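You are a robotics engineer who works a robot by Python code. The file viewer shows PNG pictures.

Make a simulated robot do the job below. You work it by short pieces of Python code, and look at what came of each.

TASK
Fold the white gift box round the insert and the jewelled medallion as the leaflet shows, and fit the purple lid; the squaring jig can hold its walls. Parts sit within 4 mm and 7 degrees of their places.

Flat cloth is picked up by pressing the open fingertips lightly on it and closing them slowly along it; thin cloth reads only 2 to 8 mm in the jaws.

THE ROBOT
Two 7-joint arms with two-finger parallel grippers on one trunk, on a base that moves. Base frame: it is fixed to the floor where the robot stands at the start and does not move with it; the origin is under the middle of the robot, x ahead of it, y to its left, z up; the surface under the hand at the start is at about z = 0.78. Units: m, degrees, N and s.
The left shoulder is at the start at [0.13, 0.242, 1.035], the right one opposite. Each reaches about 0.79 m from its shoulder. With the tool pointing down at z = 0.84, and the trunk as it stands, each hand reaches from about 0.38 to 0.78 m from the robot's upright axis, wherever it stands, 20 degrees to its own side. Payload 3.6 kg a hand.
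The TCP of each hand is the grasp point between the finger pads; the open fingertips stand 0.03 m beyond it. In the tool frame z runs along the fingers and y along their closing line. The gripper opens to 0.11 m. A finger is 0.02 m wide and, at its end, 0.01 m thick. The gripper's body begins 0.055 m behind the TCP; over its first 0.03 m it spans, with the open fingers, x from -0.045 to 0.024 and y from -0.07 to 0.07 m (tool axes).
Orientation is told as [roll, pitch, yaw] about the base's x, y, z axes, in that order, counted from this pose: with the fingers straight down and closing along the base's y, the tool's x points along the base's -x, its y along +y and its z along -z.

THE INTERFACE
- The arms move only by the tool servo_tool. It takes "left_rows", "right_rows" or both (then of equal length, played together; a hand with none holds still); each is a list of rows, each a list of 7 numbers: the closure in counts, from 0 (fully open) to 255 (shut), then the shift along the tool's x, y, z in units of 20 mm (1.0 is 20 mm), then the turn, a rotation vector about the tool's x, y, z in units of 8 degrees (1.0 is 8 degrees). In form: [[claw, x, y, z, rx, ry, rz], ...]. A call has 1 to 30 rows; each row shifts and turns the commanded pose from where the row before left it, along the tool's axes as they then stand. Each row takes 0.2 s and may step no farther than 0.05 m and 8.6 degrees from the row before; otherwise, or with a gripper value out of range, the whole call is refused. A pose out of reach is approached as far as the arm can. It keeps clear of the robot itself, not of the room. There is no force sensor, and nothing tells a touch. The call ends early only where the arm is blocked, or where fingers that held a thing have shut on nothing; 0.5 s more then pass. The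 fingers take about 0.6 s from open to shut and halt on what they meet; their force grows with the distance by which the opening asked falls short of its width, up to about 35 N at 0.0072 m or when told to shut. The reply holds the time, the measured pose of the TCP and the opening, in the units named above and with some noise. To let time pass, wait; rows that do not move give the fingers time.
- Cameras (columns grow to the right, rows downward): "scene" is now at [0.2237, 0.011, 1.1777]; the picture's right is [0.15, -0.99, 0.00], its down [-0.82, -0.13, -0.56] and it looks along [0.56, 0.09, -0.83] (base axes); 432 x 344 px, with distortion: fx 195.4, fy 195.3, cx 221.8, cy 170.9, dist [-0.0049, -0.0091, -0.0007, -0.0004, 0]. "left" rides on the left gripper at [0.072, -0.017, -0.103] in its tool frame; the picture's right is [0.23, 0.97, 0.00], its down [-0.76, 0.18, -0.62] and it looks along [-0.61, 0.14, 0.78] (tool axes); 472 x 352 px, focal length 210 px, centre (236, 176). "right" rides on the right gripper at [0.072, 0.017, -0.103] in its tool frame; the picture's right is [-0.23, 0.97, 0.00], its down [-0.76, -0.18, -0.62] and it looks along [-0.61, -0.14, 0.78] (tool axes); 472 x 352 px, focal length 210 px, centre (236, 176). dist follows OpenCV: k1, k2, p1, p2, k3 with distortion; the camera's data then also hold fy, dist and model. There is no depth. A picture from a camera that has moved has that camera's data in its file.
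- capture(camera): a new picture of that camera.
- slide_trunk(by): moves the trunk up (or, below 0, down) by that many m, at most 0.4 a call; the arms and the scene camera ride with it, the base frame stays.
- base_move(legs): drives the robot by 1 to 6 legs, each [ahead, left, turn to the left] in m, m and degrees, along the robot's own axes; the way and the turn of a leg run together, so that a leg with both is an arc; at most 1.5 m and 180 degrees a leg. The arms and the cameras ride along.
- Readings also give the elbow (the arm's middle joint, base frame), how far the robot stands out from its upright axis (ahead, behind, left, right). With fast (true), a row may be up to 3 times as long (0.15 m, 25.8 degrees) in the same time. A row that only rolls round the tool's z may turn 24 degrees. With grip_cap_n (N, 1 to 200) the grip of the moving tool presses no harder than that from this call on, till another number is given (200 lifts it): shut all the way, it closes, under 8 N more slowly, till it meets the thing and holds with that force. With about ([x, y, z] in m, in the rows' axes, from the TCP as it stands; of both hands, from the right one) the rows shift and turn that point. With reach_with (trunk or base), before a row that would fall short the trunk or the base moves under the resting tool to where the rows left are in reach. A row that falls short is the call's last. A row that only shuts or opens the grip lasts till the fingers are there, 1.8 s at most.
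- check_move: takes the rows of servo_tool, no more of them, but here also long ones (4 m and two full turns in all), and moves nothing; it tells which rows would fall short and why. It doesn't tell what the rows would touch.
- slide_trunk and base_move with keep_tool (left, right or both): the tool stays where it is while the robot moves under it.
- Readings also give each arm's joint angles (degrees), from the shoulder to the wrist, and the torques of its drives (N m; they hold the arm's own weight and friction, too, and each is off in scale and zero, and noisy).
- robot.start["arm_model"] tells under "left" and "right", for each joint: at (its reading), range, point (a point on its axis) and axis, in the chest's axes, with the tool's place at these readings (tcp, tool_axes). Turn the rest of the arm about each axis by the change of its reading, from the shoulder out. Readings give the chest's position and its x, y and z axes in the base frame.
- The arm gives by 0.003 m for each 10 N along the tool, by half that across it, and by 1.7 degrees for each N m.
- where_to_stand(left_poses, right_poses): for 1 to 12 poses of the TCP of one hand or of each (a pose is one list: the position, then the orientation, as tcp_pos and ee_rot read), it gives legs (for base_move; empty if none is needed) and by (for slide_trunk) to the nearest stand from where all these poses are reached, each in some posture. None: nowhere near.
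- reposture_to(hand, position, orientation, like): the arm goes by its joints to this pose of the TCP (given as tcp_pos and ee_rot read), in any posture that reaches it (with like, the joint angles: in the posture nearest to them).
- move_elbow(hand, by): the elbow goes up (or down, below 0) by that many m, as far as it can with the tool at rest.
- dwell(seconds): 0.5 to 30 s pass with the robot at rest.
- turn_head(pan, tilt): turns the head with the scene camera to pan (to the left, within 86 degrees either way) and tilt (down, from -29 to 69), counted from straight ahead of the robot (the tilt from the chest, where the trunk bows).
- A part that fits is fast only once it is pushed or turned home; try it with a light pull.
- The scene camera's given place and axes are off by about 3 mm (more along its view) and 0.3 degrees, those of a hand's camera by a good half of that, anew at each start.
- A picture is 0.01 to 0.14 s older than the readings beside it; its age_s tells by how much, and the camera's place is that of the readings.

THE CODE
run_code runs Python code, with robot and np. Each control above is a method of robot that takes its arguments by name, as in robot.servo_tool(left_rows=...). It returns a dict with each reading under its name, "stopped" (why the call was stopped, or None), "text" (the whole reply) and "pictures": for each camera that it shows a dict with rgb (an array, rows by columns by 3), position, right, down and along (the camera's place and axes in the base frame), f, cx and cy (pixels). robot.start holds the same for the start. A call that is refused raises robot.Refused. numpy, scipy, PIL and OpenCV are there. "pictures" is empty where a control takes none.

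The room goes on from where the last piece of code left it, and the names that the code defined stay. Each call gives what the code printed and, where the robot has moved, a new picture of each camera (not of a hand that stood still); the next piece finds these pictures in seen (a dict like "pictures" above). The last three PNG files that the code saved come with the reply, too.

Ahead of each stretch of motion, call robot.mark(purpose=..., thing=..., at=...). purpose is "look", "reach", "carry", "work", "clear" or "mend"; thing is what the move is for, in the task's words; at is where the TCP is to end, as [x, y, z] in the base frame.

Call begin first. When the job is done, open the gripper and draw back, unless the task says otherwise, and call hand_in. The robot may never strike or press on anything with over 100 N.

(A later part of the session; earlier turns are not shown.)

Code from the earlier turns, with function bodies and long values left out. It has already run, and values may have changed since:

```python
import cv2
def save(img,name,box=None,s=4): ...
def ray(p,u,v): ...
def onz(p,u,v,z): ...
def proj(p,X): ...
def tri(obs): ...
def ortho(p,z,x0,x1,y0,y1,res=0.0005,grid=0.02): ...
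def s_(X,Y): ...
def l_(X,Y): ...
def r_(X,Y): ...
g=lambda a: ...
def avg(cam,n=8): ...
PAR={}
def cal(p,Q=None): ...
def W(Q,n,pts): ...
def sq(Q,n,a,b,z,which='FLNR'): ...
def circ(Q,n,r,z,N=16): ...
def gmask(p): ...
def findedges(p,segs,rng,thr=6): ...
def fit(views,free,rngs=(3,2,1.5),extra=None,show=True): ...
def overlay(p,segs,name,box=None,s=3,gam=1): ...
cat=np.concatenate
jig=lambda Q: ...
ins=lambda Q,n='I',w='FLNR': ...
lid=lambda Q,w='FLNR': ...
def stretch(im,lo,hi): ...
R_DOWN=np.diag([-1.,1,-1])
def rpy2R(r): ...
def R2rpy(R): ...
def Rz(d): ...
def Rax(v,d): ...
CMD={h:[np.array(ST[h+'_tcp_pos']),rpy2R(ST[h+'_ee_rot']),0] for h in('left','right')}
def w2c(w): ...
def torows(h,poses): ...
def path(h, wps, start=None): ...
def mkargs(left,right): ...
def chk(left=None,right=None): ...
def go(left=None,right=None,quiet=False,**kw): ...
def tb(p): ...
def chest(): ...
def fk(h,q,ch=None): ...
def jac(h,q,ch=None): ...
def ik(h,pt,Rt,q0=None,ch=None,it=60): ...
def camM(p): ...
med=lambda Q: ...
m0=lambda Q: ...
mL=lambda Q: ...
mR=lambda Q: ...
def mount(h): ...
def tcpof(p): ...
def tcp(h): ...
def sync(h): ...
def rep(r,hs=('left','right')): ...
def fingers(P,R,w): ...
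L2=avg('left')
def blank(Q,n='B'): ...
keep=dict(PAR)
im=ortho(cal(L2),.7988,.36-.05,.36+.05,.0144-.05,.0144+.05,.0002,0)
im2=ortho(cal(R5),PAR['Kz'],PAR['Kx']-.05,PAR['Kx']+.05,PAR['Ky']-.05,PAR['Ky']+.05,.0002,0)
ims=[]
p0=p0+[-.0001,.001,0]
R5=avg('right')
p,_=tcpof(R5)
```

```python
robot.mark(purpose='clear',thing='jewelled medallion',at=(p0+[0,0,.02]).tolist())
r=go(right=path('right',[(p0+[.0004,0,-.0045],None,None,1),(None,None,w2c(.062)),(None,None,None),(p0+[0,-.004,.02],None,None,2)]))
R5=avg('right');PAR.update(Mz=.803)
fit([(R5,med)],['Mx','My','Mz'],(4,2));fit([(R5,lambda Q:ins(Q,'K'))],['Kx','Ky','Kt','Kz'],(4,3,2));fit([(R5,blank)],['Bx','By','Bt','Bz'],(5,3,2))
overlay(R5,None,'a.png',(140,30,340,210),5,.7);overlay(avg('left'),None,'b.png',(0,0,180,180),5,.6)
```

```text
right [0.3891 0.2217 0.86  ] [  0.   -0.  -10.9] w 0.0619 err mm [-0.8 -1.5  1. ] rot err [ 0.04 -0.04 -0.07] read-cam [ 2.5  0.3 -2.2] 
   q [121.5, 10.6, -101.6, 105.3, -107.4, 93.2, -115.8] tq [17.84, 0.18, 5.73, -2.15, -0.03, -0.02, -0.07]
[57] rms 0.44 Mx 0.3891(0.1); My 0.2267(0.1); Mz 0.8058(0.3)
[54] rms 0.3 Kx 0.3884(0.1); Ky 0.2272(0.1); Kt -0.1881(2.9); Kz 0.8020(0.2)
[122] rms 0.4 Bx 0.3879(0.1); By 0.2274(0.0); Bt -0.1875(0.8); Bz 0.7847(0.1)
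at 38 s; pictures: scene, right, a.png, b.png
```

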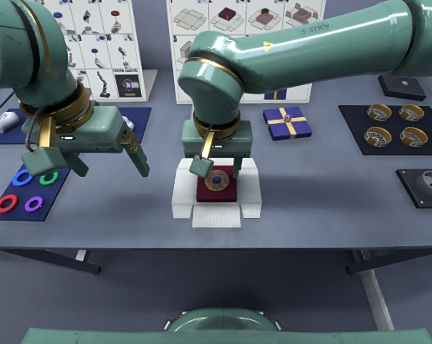

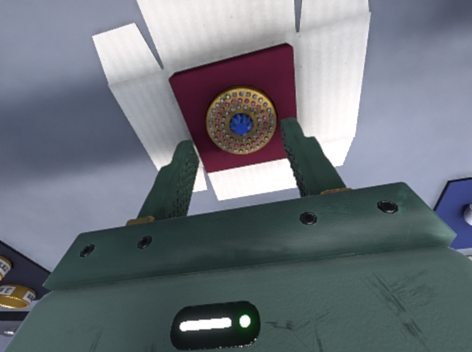

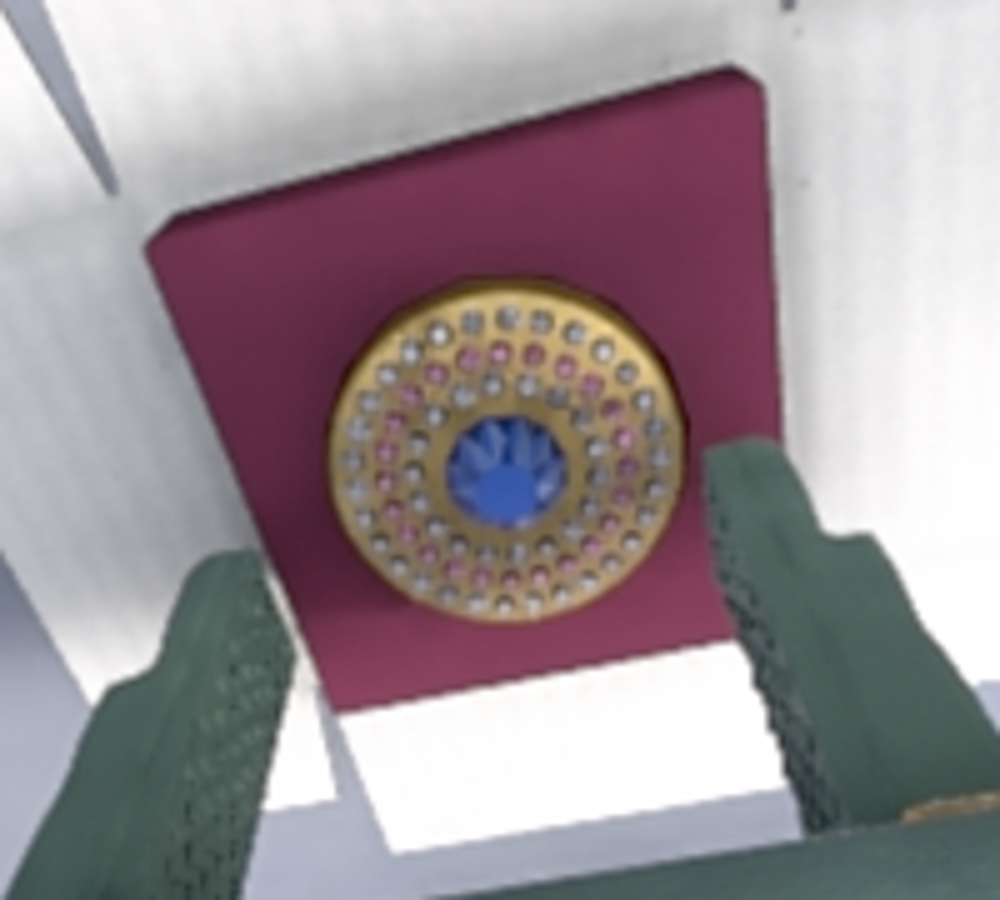

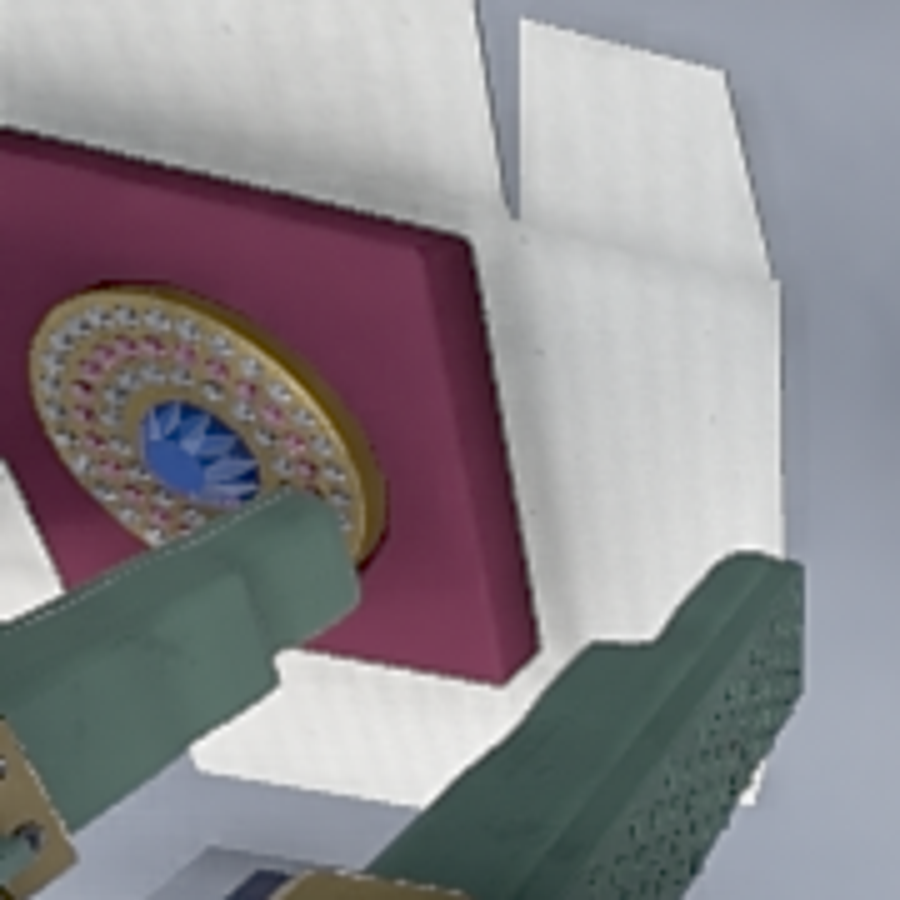

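```python
TZ=.781;TIP=.0315
FR=[np.array([.3895,.2255,TZ]),-10.7]
def Bp(a,b,z): return FR[0]+Rz(FR[1])@np.array([a,b,z])
def Bi(p): return Rz(FR[1]).T@(np.array(p)-FR[0])
def Rt(la=0,lb=0,yaw=0): return Rz(FR[1])@Rax([0,1,0],la)@Rax([1,0,0],-lb)@Rz(yaw)@R_DOWN
OFF={'left':np.zeros(3),'right':np.zeros(3)}
def E(h,abz,R,e,c=255,n=1):
    # waypoint that puts the finger point e (tool x,y) at abz of the box frame
    return (Bp(*(np.array(abz)+OFF[h]))-R@np.array([e[0],e[1],TIP]),R,c,n)
def where(h,e,model=blank,p=None,upd=True):
    # finger point in the blank's own frame, from that hand's camera
    p=p or avg(h);fit([(p,model)],['Bx','By','Bt','Bz'],(6,3,2))
    P,R=tcpof(p);v=np.array([e[0],e[1],TIP]);q=Rz(np.degrees(PAR['Bt'])).T@(P+R@v-[PAR['Bx'],PAR['By'],PAR['Bz']-.0015])
    c=Bi(CMD[h][0]+CMD[h][1]@v);print(h,'finger at',q,'commanded',c)
    if upd:OFF[h]=c-q
    return p
RH=Rt(0,12);RN=Rt(8);RF=Rt(-8)
wr=[E('right',(-.06,-.055,.04),Rt(5),(-.01,0),n=3),E('right',(-.085,-.072,.02),RN,(-.01,0),n=2),E('right',(-.085,-.072,.004),RN,(-.01,0),n=2)]
wl=[E('left',(0,.10,.03),RH,(0,.01),n=5),E('left',(0,.088,.006),RH,(0,.01),n=2)]
chk(path('left',wl),path('right',wr))
robot.mark(purpose='reach',thing='white gift box (near right tab)',at=wr[-1][0].tolist())
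r=go(path('left',wl),path('right',wr),grip_cap_n=20)
L=where('left',(0,.01));overlay(L,cat([blank(PAR),fingers(*tcpof(L),0)]),'a.png',(0,0,400,230),3,.7)
R=where('right',(-.01,0));overlay(R,cat([blank(PAR),fingers(*tcpof(R),0)]),'b.png',(130,30,430,230),4,.7)
```

```text
every row is in reach
left [0.4052 0.3069 0.8236] [-12.3  -0.  -10.6] w 0.0588 err mm [-0.  -1.9  3.7] rot err [-0.3   0.02  0.15] read-cam [0.1 0.9 1.3] 
   q [103.1, 40.4, -89.6, 123.0, 114.4, -92.5, 110.6] tq [11.0, 1.03, 4.71, 0.36, -0.13, -0.63, 0.06]
right [0.2868 0.1696 0.8177] [  0.    8.  -10.7] w 0.0157 err mm [-0.4 -1.9  0.1] rot err [0.02 0.02 0.  ] read-cam [ 2.  -0.4 -2. ] 
   q [115.8, 23.0, -104.0, 127.4, -109.3, 89.6, -105.0] tq [16.09, -0.29, 5.46, -0.75, 0.17, 0.04, -0.02]
[115] rms 0.46 Bx 0.3897(0.1); By 0.2262(0.0); Bt -0.1901(0.8); Bz 0.7828(0.1)
left finger at [0.0003 0.085  0.0097] commanded [0.    0.088 0.006]
[67] rms 0.45 Bx 0.3872(0.1); By 0.2286(0.1); Bt -0.1813(1.0); Bz 0.7835(0.1)
right finger at [-0.0827 -0.0758  0.003 ] commanded [-0.085 -0.072  0.004]
at 41 s; pictures: scene, right, left, a.png, b.png
```

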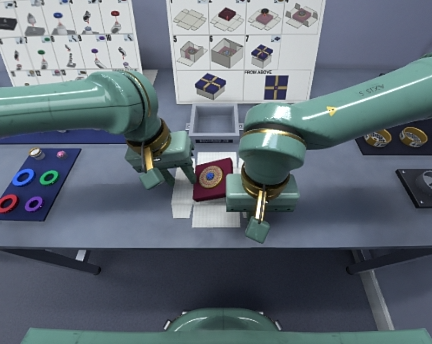

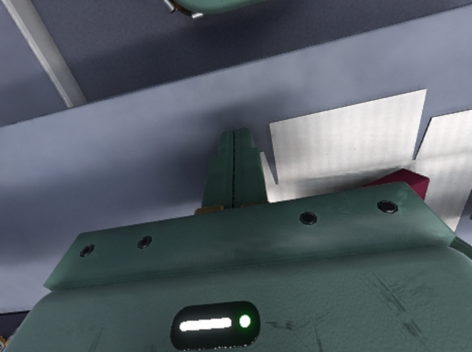

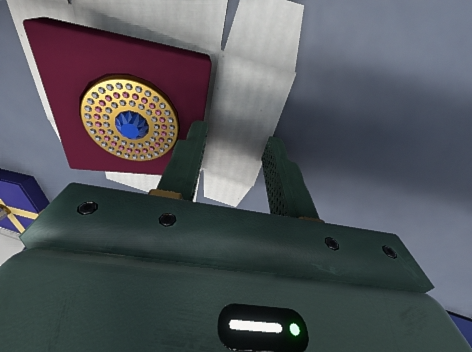

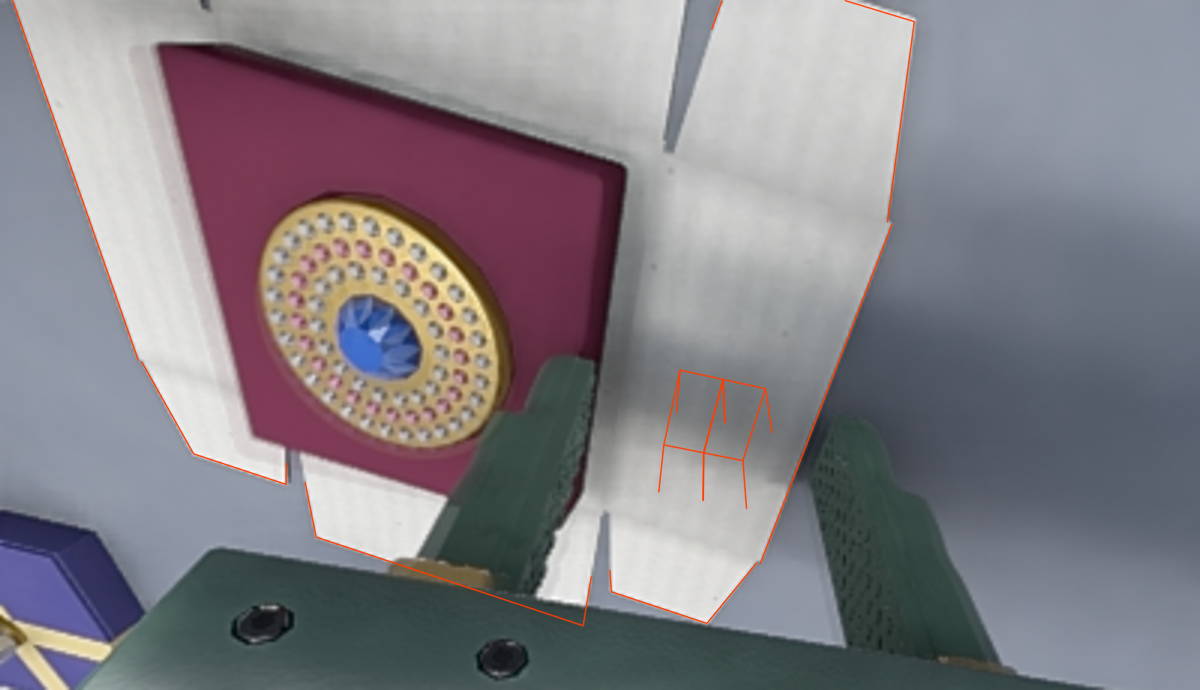

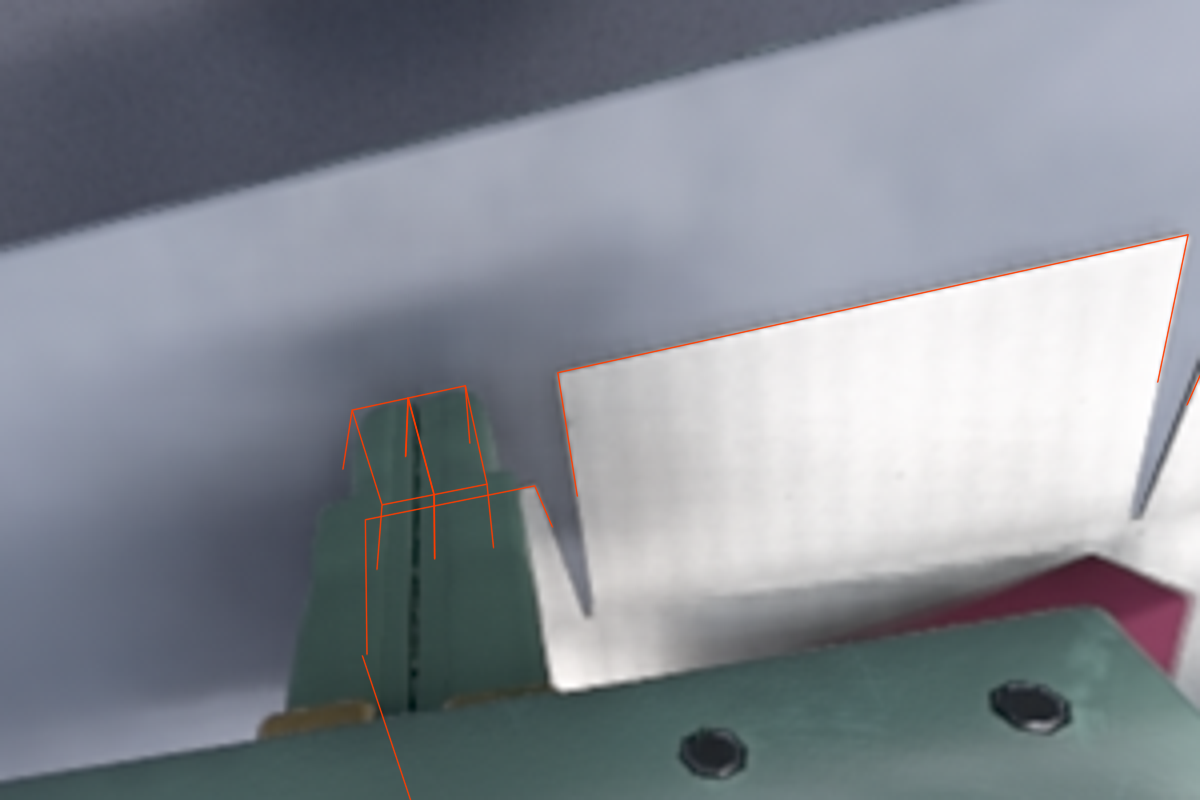

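```python
L=avg('left',2);S=avg('scene',4)
overlay(L,None,'a.png',(0,0,330,230),4,.6);overlay(S,None,'b.png',(140,120,290,240),8,.6)
print(tcp('left')[0],tcp('right')[0])
```

```text
[0.4053 0.3078 0.8211] [0.2867 0.1702 0.818 ]
at 42 s; pictures: a.png, b.png
```

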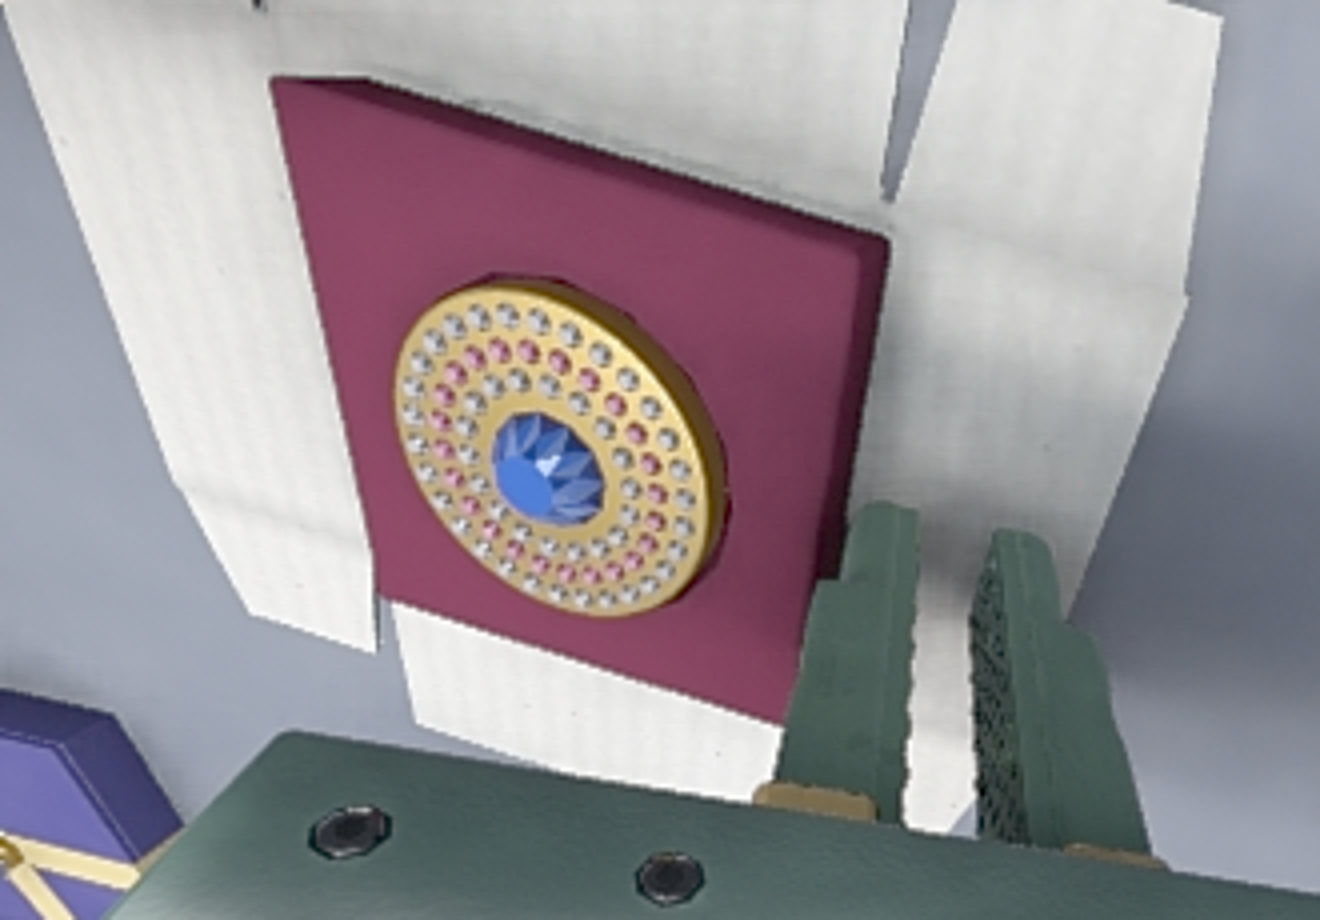

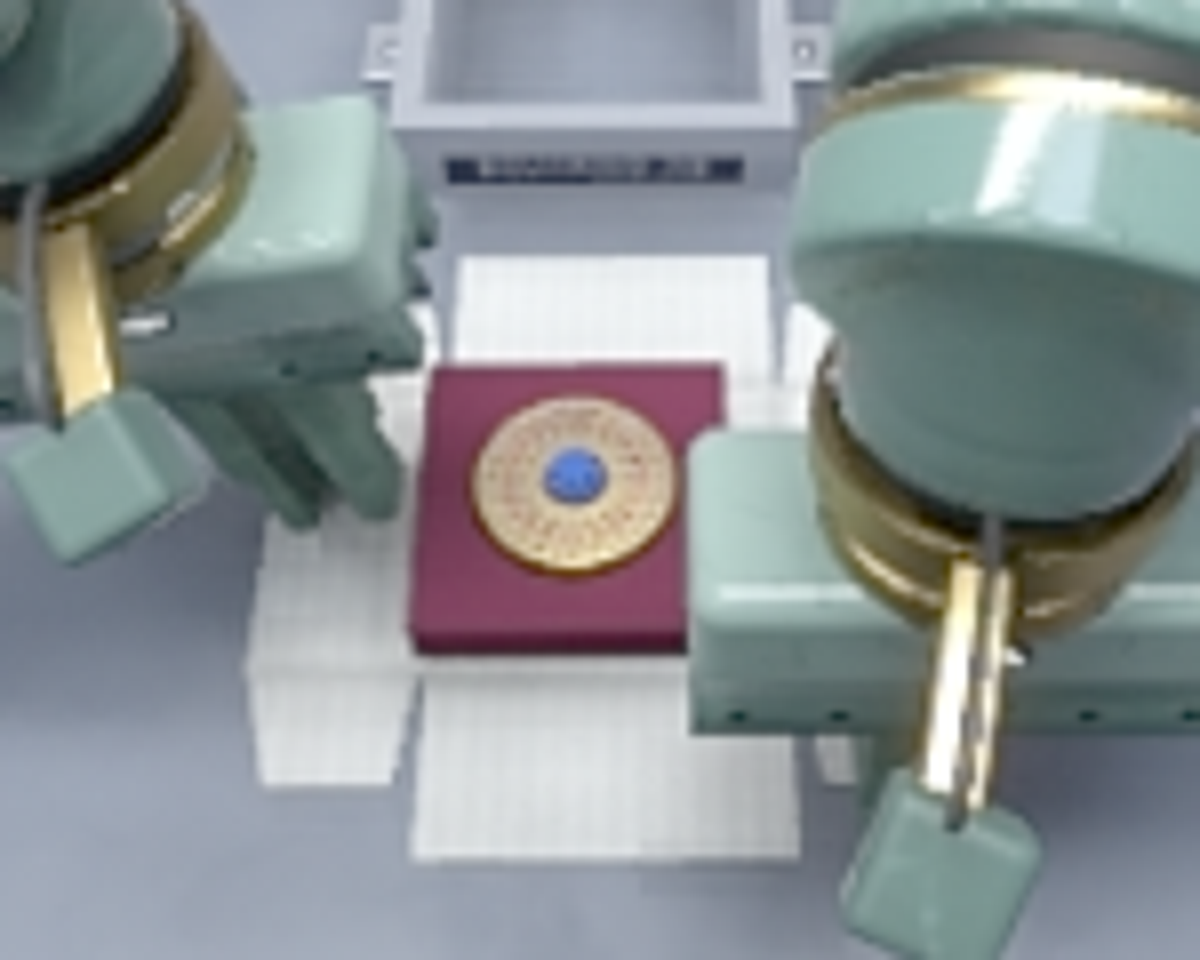

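```python
import time;time.sleep(1.5)
L=where('left',(0,.01))
def insfit(p,w='FLNR',guess=None):
    if guess is not None:
        q=W(PAR,'B',[*guess,0]);PAR.update(Kx=q[0],Ky=q[1],Kt=PAR['Bt'],Kz=PAR['Bz']+.0178)
    fit([(p,lambda Q:cat([ins(Q,'K',w)]+([sq(Q,'K',Q['Ia'],Q['Ib'],Q['Kz']-.018,[k for k in 'FLNR' if k not in w])] if len(w)<4 else [])))],['Kx','Ky','Kt','Kz'],(6,4,2))
    print('insert in blank',Rz(np.degrees(PAR['Bt'])).T@[PAR['Kx']-PAR['Bx'],PAR['Ky']-PAR['By'],PAR['Kz']-PAR['Bz']],np.degrees(PAR['Kt']-PAR['Bt']))
insfit(L,'FR',(0,.009))
overlay(L,cat([blank(PAR),ins(PAR,'K'),fingers(*tcpof(L),0)]),'a.png',(0,0,400,230),3,.7)
```

```text
[86] rms 0.46 Bx 0.3894(0.2); By 0.2276(0.1); Bt -0.1861(1.4); Bz 0.7828(0.1)
left finger at [0.0007 0.0848 0.0069] commanded [0.    0.088 0.006]
[72] rms 0.36 Kx 0.3914(0.0); Ky 0.2366(0.1); Kt -0.1836(1.8); Kz 0.8005(0.1)
insert in blank [0.0004 0.0092 0.0177] 0.14490060464286014
at 42 s; pictures: a.png
```

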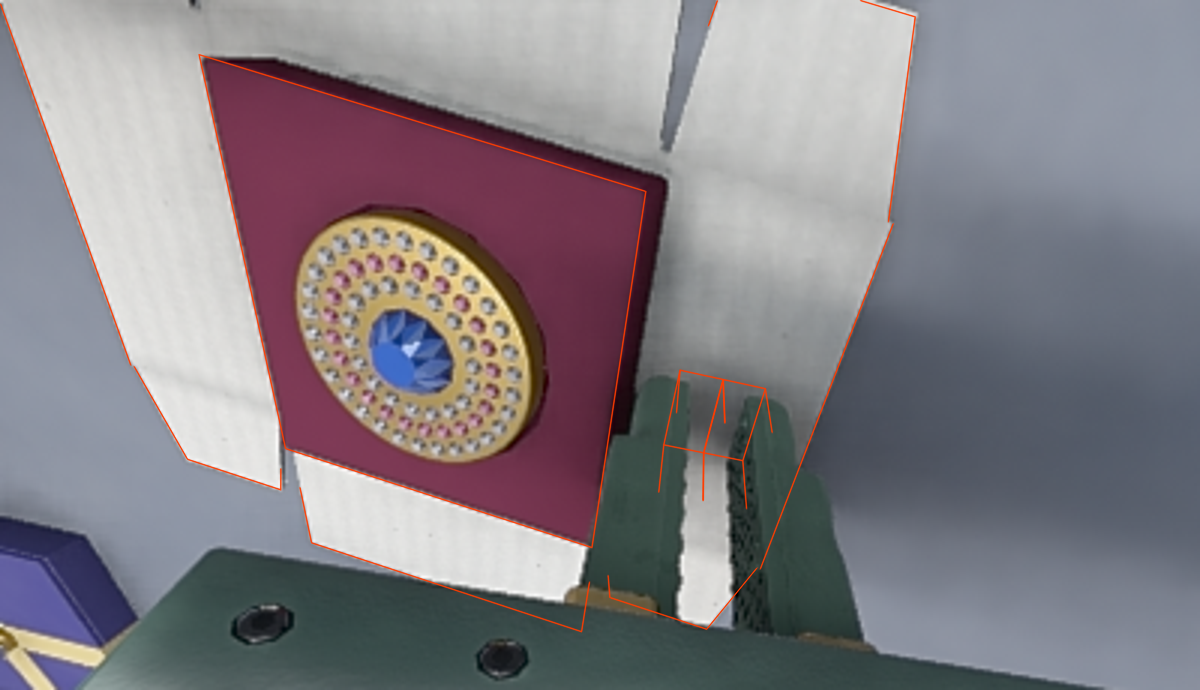

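```python
OFF['right']=np.array([-.0015,.003,.0008])
RHR=Rt(0,-12)
wr=[E('right',(-.07,-.085,.01),Rt(5,-3),(0,-.01),n=1),E('right',(0,-.088,.008),RHR,(0,-.01),n=3),E('right',(0,-.088,-.002),RHR,(0,-.01),n=3)]
wl=[E('left',(0,.060,.006),Rt(0,2),(0,-.01),n=7)]
robot.mark(purpose='mend',thing='insert',at=E('left',(0,.045,.006),Rt(0,2),(0,-.01))[0].tolist())
r=go(path('left',wl),path('right',wr),grip_cap_n=200)
L=where('left',(0,-.01));insfit(L,'FR',(0,.009));R=where('right',(0,-.01),upd=False)
if r['left_width']<.002:
    r=go(path('left',[E('left',(0,.0462,.006),Rt(0,2),(0,-.01),n=4)]))
    L=where('left',(0,-.01));insfit(L,'FR',(0,.001))
overlay(L,cat([blank(PAR),ins(PAR,'K'),fingers(*tcpof(L),0)]),'a.png',(0,0,400,230),3,.7)
```

```text
left [0.4031 0.2986 0.8177] [ -1.8  -0.2 -10.7] w 0.0 err mm [0.5 0.  0.5] rot err [ 0.15 -0.21  0.05] read-cam [ 0.  -0.9  0.7] 
   q [108.6, 31.8, -96.0, 119.4, 118.3, -99.9, 118.9] tq [14.06, 0.17, 6.95, -0.52, -0.02, -0.1, 0.1]
right [0.374  0.1433 0.8135] [ 11.7  -0.  -10.5] w 0.0 err mm [ 1.2 -2.1  0.8] rot err [-0.26  0.03  0.2 ] read-cam [-0.3 -0.4 -1.2] 
   q [113.6, 32.6, -103.4, 119.7, -112.7, 79.2, -116.5] tq [15.03, -0.38, 4.57, -0.69, 0.02, -0.02, -0.01]
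[67] rms 0.56 Bx 0.3894(0.3); By 0.2281(0.1); Bt -0.1886(1.8); Bz 0.7817(0.1)
left finger at [0.0003 0.0608 0.0063] commanded [-0.0007  0.0632  0.0051]
[80] rms 0.46 Kx 0.3914(0.0); Ky 0.2373(0.1); Kt -0.1868(1.4); Kz 0.8003(0.1)
insert in blank [0.0002 0.0093 0.0185] 0.10305904765107479
[67] rms 0.45 Bx 0.3889(0.1); By 0.2285(0.1); Bt -0.1844(0.9); Bz 0.7828(0.1)
right finger at [ 0.001  -0.0899 -0.0007] commanded [-0.0015 -0.085  -0.0012]
left [0.4006 0.2842 0.8168] [ -1.8  -0.2 -10.7] w 0.0 err mm [ 1.  -0.1 -0. ] rot err [ 0.12 -0.2  -0.  ] read-cam [-0.3 -0.4  1.1] 
   q [108.7, 29.1, -96.2, 118.1, 118.2, -99.6, 120.1] tq [13.41, 0.23, 7.01, 0.08, -0.12, 0.1, 0.09]
[77] rms 0.58 Bx 0.3893(0.1); By 0.2264(0.0); Bt -0.1883(1.1); Bz 0.7822(0.1)
left finger at [0.0003 0.0479 0.005 ] commanded [-0.0011  0.0486  0.0047]
[70] rms 0.6 Kx 0.3909(0.0); Ky 0.2300(0.1); Kt -0.1773(1.7); Kz 0.8007(0.1)
insert in blank [0.0009 0.0039 0.0185] 0.6255064559681861
at 45 s; pictures: scene, right, left, a.png
```

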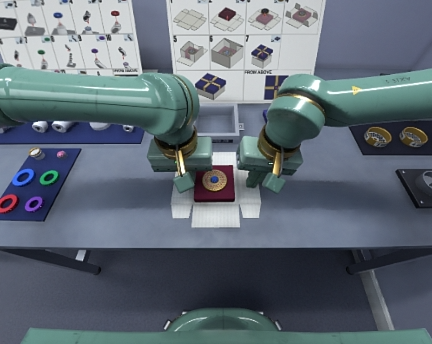

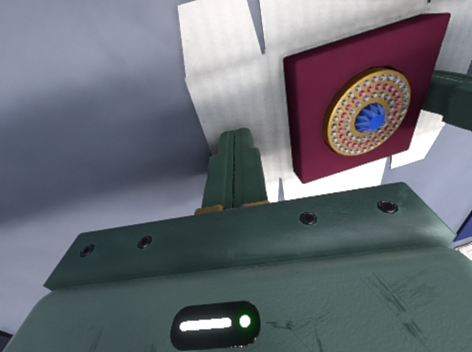

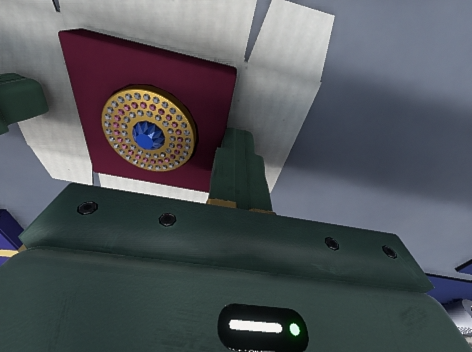

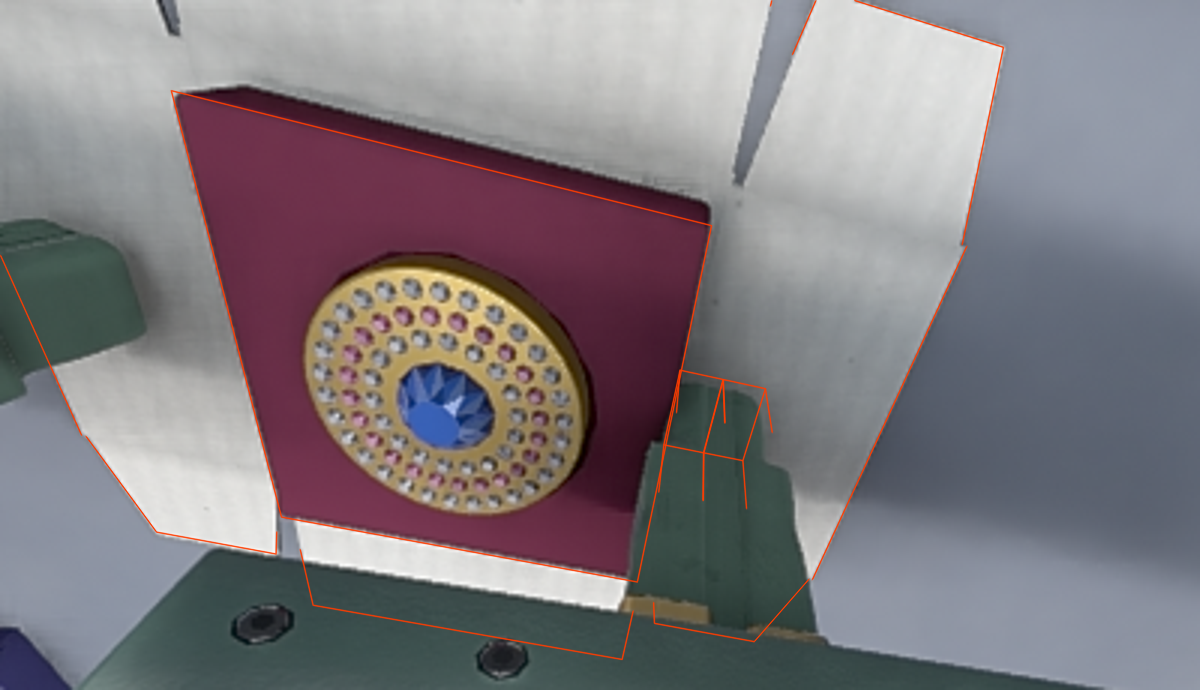

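```python
R=where('right',(0,-.01),upd=False);insfit(R,'FL',(0,.004))
r=go(path('left',[E('left',(0,.0442,.005),Rt(0,2,-.5),(0,-.01),n=2)]),path('right',[E('right',(0,-.088,-.003),RHR,(0,-.01),n=1)]))
R=where('right',(0,-.01),upd=False);insfit(R,'FL',(0,.0))
q=Rz(np.degrees(PAR['Bt'])).T@[PAR['Kx']-PAR['Bx'],PAR['Ky']-PAR['By'],0]
if abs(q[1])<.0012:
    wl=[E('left',(-.006,.058,.009),Rt(1,2),(0,-.01),n=1),E('left',(-.08,.073,.01),RN,(-.01,0),n=3),E('left',(-.084,.073,.004),RN,(-.01,0),n=1)]
    robot.mark(purpose='reach',thing='white gift box (near left tab)',at=wl[-1][0].tolist())
    r=go(path('left',wl))
    L=where('left',(-.01,0));R=where('right',(0,-.01),upd=False)
    overlay(L,cat([blank(PAR),fingers(*tcpof(L),0)]),'a.png',(0,0,400,230),3,.7);overlay(R,None,'b.png',(272,0,472,200),5,.7)
```

```text
[65] rms 0.44 Bx 0.3892(0.2); By 0.2286(0.1); Bt -0.1836(1.4); Bz 0.7827(0.1)
right finger at [ 0.0007 -0.09   -0.0006] commanded [-0.0015 -0.085  -0.0012]
[72] rms 0.32 Kx 0.3906(0.1); Ky 0.2331(0.1); Kt -0.1743(1.5); Kz 0.8003(0.1)
insert in blank [0.0006 0.0047 0.0176] 0.5328004221466311
left [0.3996 0.2806 0.8181] [ -1.8  -0.2 -11. ] w 0.0 err mm [ 0.9 -0.1  1.3] rot err [ 0.2  -0.2   0.15] read-cam [ 0.9 -0.2 -1.5] 
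   q [108.7, 28.2, -96.2, 117.5, 118.3, -99.6, 119.9] tq [14.04, -0.15, 7.72, -0.25, -0.08, -0.01, 0.08]
right [0.374  0.1433 0.813 ] [ 11.7  -0.1 -10.5] w 0.0 err mm [ 1.2 -2.1  1.3] rot err [-0.28 -0.01  0.22] read-cam [-0.3 -0.3 -1.1] 
   q [113.6, 32.6, -103.4, 119.7, -112.8, 79.1, -116.4] tq [14.16, -0.39, 3.77, -0.8, 0.08, -0.03, -0.06]
[67] rms 0.46 Bx 0.3891(0.2); By 0.2286(0.1); Bt -0.1835(1.3); Bz 0.7827(0.1)
right finger at [ 0.0008 -0.09   -0.001 ] commanded [-0.0015 -0.085  -0.0022]
[70] rms 0.3 Kx 0.3896(0.1); Ky 0.2284(0.1); Kt -0.1688(1.5); Kz 0.8003(0.1)
insert in blank [ 0.0005 -0.0001  0.0176] 0.8455976033944966
left [0.3153 0.3132 0.816 ] [  0.1   7.9 -10.5] w 0.0 err mm [ 1.5 -1.6 -1.3] rot err [ 0.12 -0.14  0.23] read-cam [0.5 1.3 1.3] 
   q [110.2, 30.3, -98.9, 131.1, 124.1, -98.0, 130.2] tq [11.88, 0.53, 6.43, 0.14, -0.09, 0.05, 0.01]
[65] rms 0.44 Bx 0.3889(0.1); By 0.2269(0.1); Bt -0.1848(1.1); Bz 0.7820(0.1)
left finger at [-0.0826  0.0714  0.003 ] commanded [-0.0854  0.0737  0.0037]
[72] rms 0.43 Bx 0.3892(0.2); By 0.2286(0.1); Bt -0.1831(1.4); Bz 0.7826(0.1)
right finger at [ 0.0007 -0.09   -0.001 ] commanded [-0.0015 -0.085  -0.0022]
at 48 s; pictures: scene, left, a.png, b.png
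```

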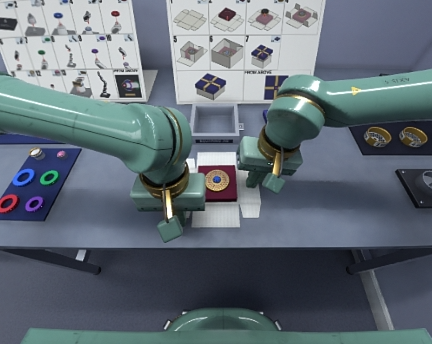

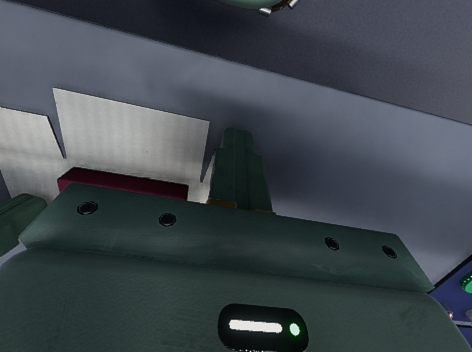

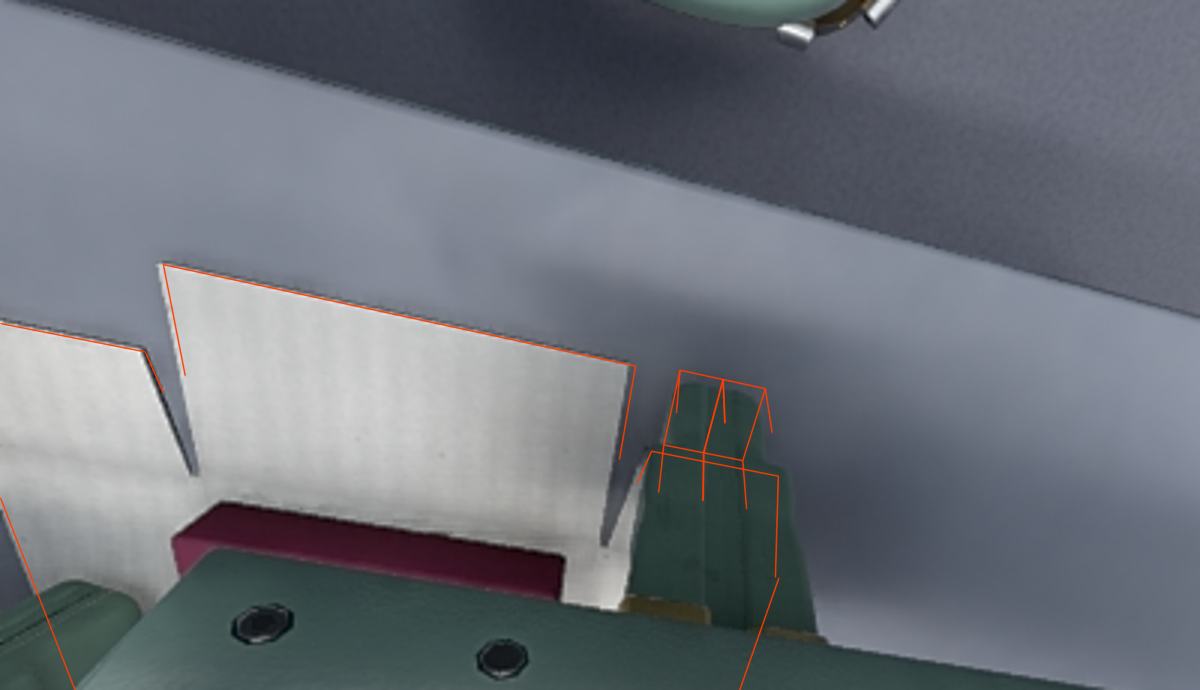

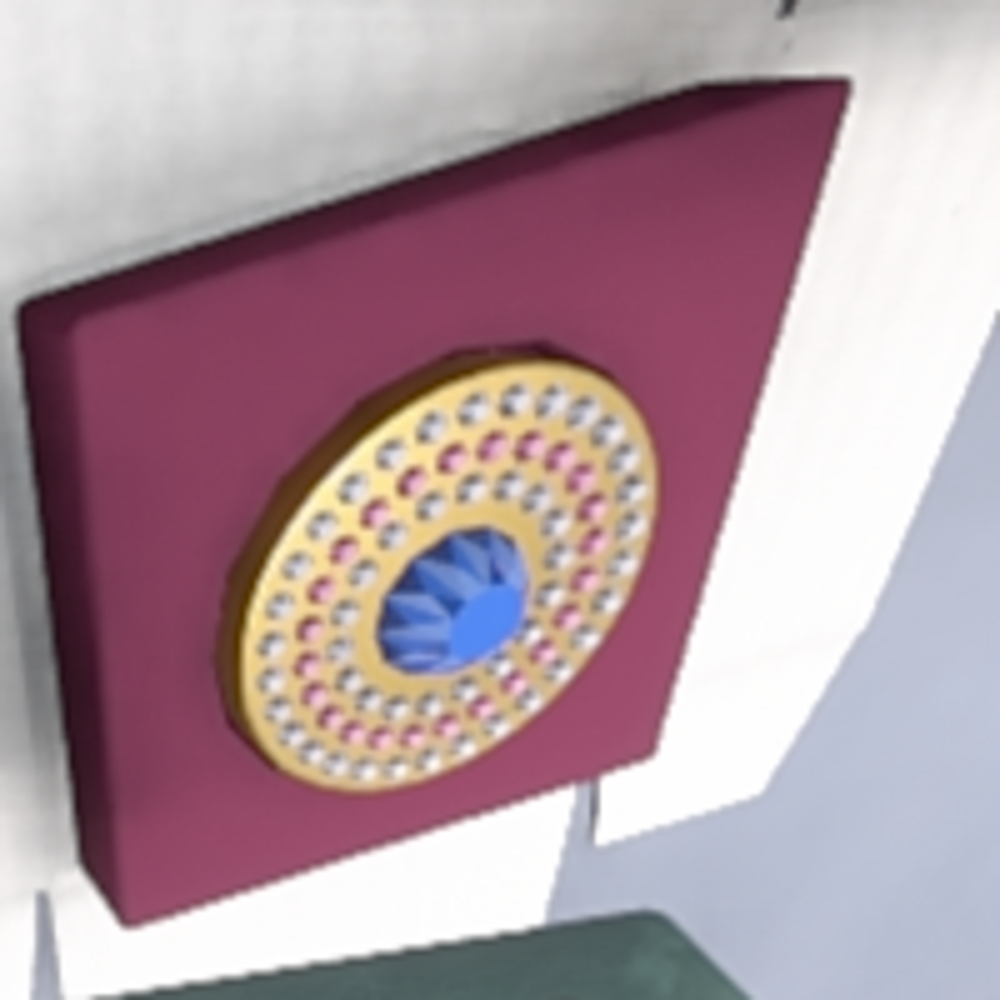

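```python
robot.mark(purpose='work',thing='white gift box (near left tab)',at=E('left',(-.04,.073,.02),RN,(-.01,0))[0].tolist())
r=go(path('left',[E('left',(-.0822,.0725,-.001),RN,(-.01,0),n=2)]))
L=where('left',(-.01,0),upd=False)
r=go(path('left',[E('left',(-.0785,.0725,-.001),RN,(-.01,0),n=2)]))
L=where('left',(-.01,0),upd=False);R=where('right',(0,-.01),upd=False)
overlay(L,None,'a.png',(140,80,320,220),6,.6)
```

```text
left [0.3168 0.3159 0.8138] [  0.2   7.9 -10.5] w 0.0 err mm [2.4 0.1 0.5] rot err [ 0.17 -0.14  0.21] read-cam [-0.6 -1.1  0.9] 
   q [109.8, 30.6, -99.1, 131.1, 123.5, -97.9, 130.0] tq [11.48, 0.4, 6.48, 0.23, -0.05, 0.05, 0.02]
[62] rms 0.39 Bx 0.3899(0.1); By 0.2275(0.1); Bt -0.1855(1.3); Bz 0.7828(0.1)
left finger at [-0.0826  0.0736 -0.    ] commanded [-0.085   0.0747 -0.0002]
left [0.3184 0.3149 0.814 ] [  0.2   7.9 -10.4] w 0.0 err mm [ 0.4 -0.2  0.7] rot err [ 0.18 -0.14  0.26] read-cam [ 2.4  0.2 -0.5] 
   q [109.7, 30.7, -99.1, 130.4, 123.7, -98.1, 129.3] tq [12.19, 0.45, 6.53, 0.07, -0.08, 0.01, 0.07]
[62] rms 0.46 Bx 0.3879(0.1); By 0.2271(0.1); Bt -0.1845(1.4); Bz 0.7828(0.1)
left finger at [-0.0788  0.0736  0.0002] commanded [-0.0813  0.0747 -0.0002]
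[72] rms 0.39 Bx 0.3892(0.2); By 0.2286(0.1); Bt -0.1830(1.4); Bz 0.7826(0.1)
right finger at [ 0.0006 -0.09   -0.0009] commanded [-0.0015 -0.085  -0.0022]
at 50 s; pictures: scene, left, a.png
```

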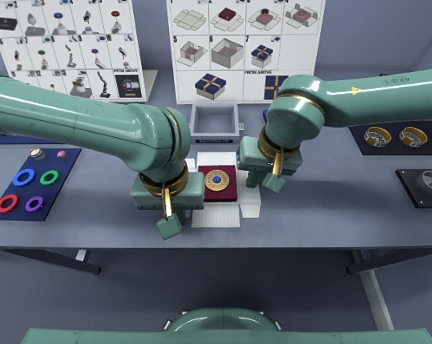

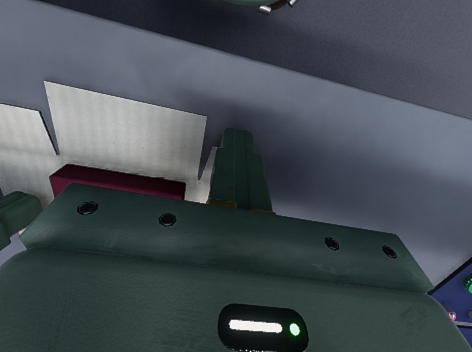

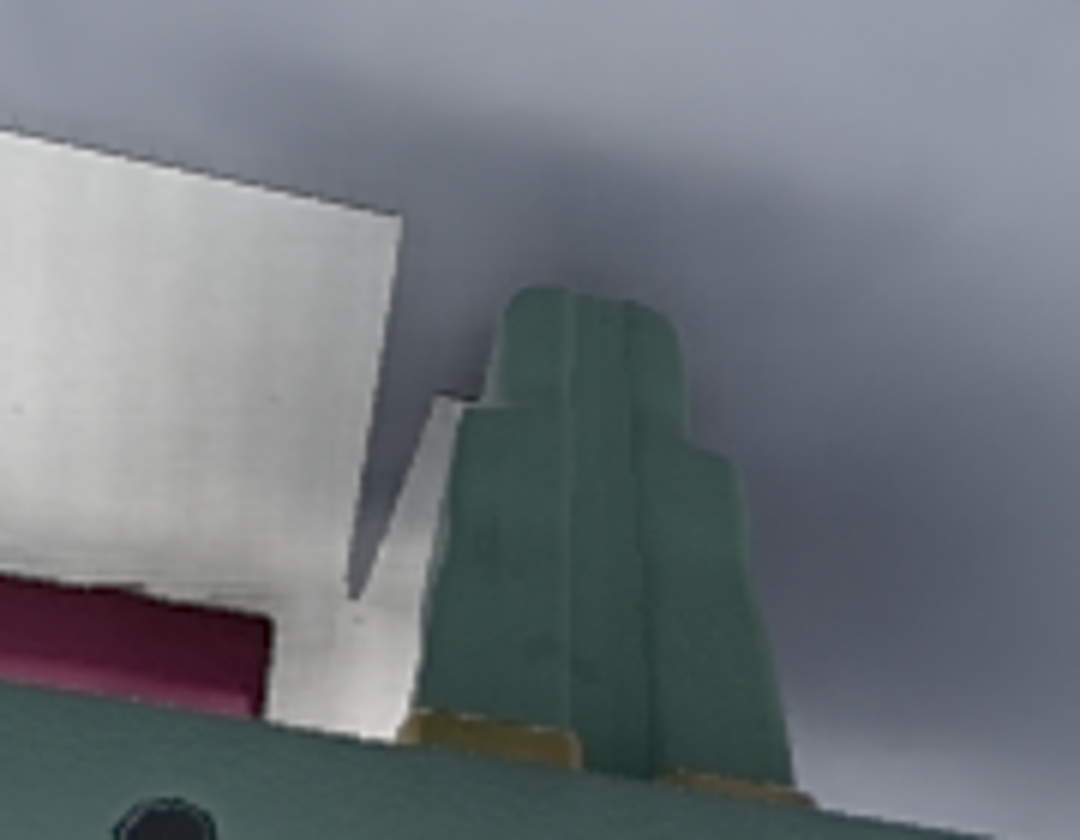

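```python
def feel(h,a,b,R,e,z0,zmin,ref,model=blank,step=.0012):
    z=z0
    while z>=zmin:
        r=go(**{h:path(h,[E(h,(a,b,z),R,e,n=1)])},quiet=True);tq=np.array(r[h+'_joint torques'])
        J=jac(h,r[h+'_joint angles'])[0][2];w=1/np.array([.45,.45,.25,.25,.1,.1,.1])**2
        F=-(J*w)@(tq-ref)/((J*w)@J);print('z %.4f F %.1f'%(z,F),tq)
        if model:where(h,e,model,upd=False)
        if F>2.5:break
        z-=step
    return z,F
zt,F=feel('left',-.0812,.0725,RN,(-.01,0),-.0025,-.007,np.array([11.85,.45,6.5,.15,-.07,.03,.04]))
```

```text
z -0.0025 F 0.3 [11.95 -0.22  6.33  0.35 -0.03  0.07  0.09]
[62] rms 0.47 Bx 0.3887(0.1); By 0.2273(0.1); Bt -0.1845(1.4); Bz 0.7825(0.1)
left finger at [-0.0814  0.0736 -0.0013] commanded [-0.084   0.0747 -0.0017]
z -0.0037 F 0.4 [12.36  0.17  6.16  0.    0.01  0.05 -0.03]
[62] rms 0.47 Bx 0.3891(0.1); By 0.2276(0.1); Bt -0.1856(1.4); Bz 0.7833(0.1)
left finger at [-0.0823  0.0737 -0.0028] commanded [-0.084   0.0747 -0.0029]
z -0.0049 F 5.6 [10.8   0.72  5.09 -0.29 -0.32  0.02 -0.01]
[62] rms 0.47 Bx 0.3892(0.1); By 0.2276(0.1); Bt -0.1854(1.3); Bz 0.7834(0.1)
left finger at [-0.0823  0.0737 -0.0029] commanded [-0.084   0.0747 -0.0041]
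at 51 s; pictures: scene, left
```

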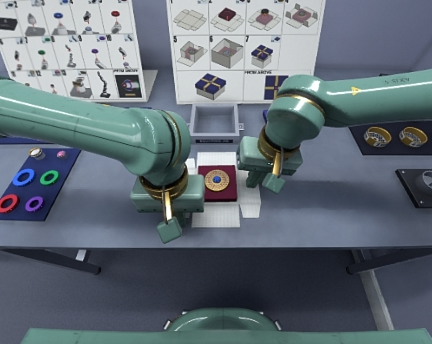

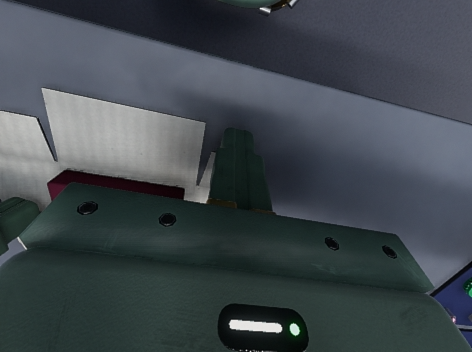

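```python
r=go(path('left',[E('left',(-.0768,.0725,-.0039),RN,(-.01,0),n=2)]))
L=where('left',(-.01,0),upd=False);R=where('right',(0,-.01),upd=False)
overlay(L,None,'a.png',(140,80,320,220),6,.6)
```

```text
left [0.3194 0.3162 0.8105] [  0.3   8.1 -10.4] w 0.0 err mm [-0.4  1.5  0. ] rot err [0.26 0.03 0.27] read-cam [ 1.5 -1.8  0.7] 
   q [109.4, 30.7, -99.3, 130.1, 123.3, -97.9, 128.9] tq [12.15, 1.03, 6.24, -0.51, -0.52, -0.21, 0.09]
[61] rms 0.44 Bx 0.3899(0.1); By 0.2284(0.1); Bt -0.1975(1.3); Bz 0.7820(0.1)
left finger at [-0.0809  0.0726 -0.0027] commanded [-0.0796  0.0747 -0.0031]
[73] rms 0.41 Bx 0.3906(0.2); By 0.2284(0.1); Bt -0.1967(1.1); Bz 0.7826(0.1)
right finger at [ 0.0006 -0.09   -0.0008] commanded [-0.0015 -0.085  -0.0022]
at 52 s; pictures: scene, left, a.png
```

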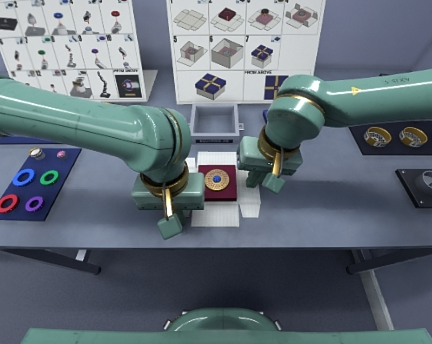

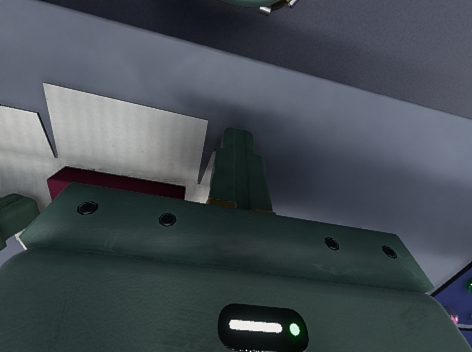

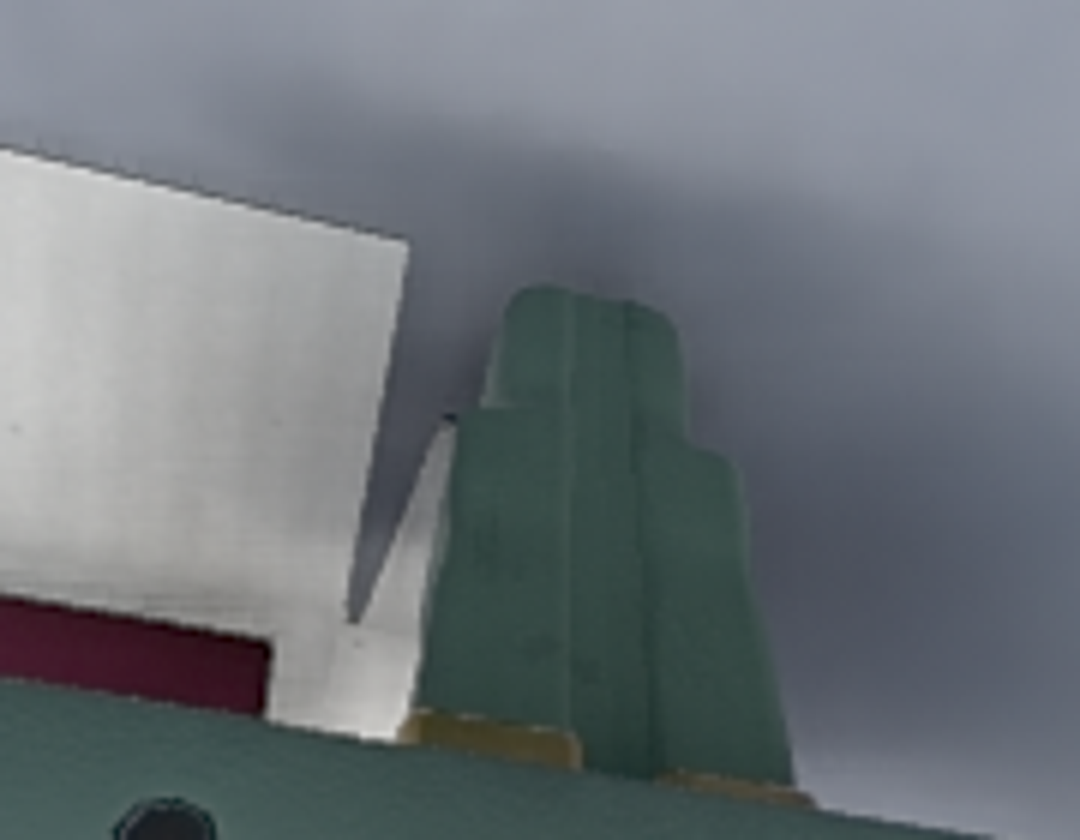

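```python
Lt=.031
wl=[]
for th in(6,14,24,36,50):
    t=np.radians(th);dz=Lt*np.sin(t);wl.append(E('left',(-.0768+Lt*(1-np.cos(t))+min(.1*dz,.001),.0725,-.0036+dz*(1 if th<30 else .97)),RN,(-.01,0)))
r=go(path('left',wl))
L=where('left',(-.01,0),upd=False);R=where('right',(0,-.01),upd=False)
overlay(L,blank(PAR),'a.png',(140,80,320,220),6,.6);overlay(avg('scene'),None,'b.png',(130,130,290,250),7,.6)
```

```text
left [0.3326 0.3122 0.8334] [  0.2   7.9 -10.4] w 0.0 err mm [ 0.9 -0.3 -0.4] rot err [ 0.21 -0.1   0.23] read-cam [-0.1  0.3  1.2] 
   q [112.2, 31.2, -96.8, 128.3, 128.8, -100.4, 127.6] tq [12.66, 0.15, 6.64, -0.24, 0.05, -0.01, 0.08]
[91] rms 0.46 Bx 0.3910(0.0); By 0.2265(0.1); Bt -0.2026(0.9); Bz 0.7818(0.1)
left finger at [-0.0689  0.0724  0.0206] commanded [-0.0675  0.0747  0.0202]
[72] rms 0.44 Bx 0.3911(0.2); By 0.2284(0.1); Bt -0.2021(1.2); Bz 0.7826(0.1)
right finger at [ 0.0007 -0.09   -0.0009] commanded [-0.0015 -0.085  -0.0022]
at 53 s; pictures: scene, left, a.png, b.png
```

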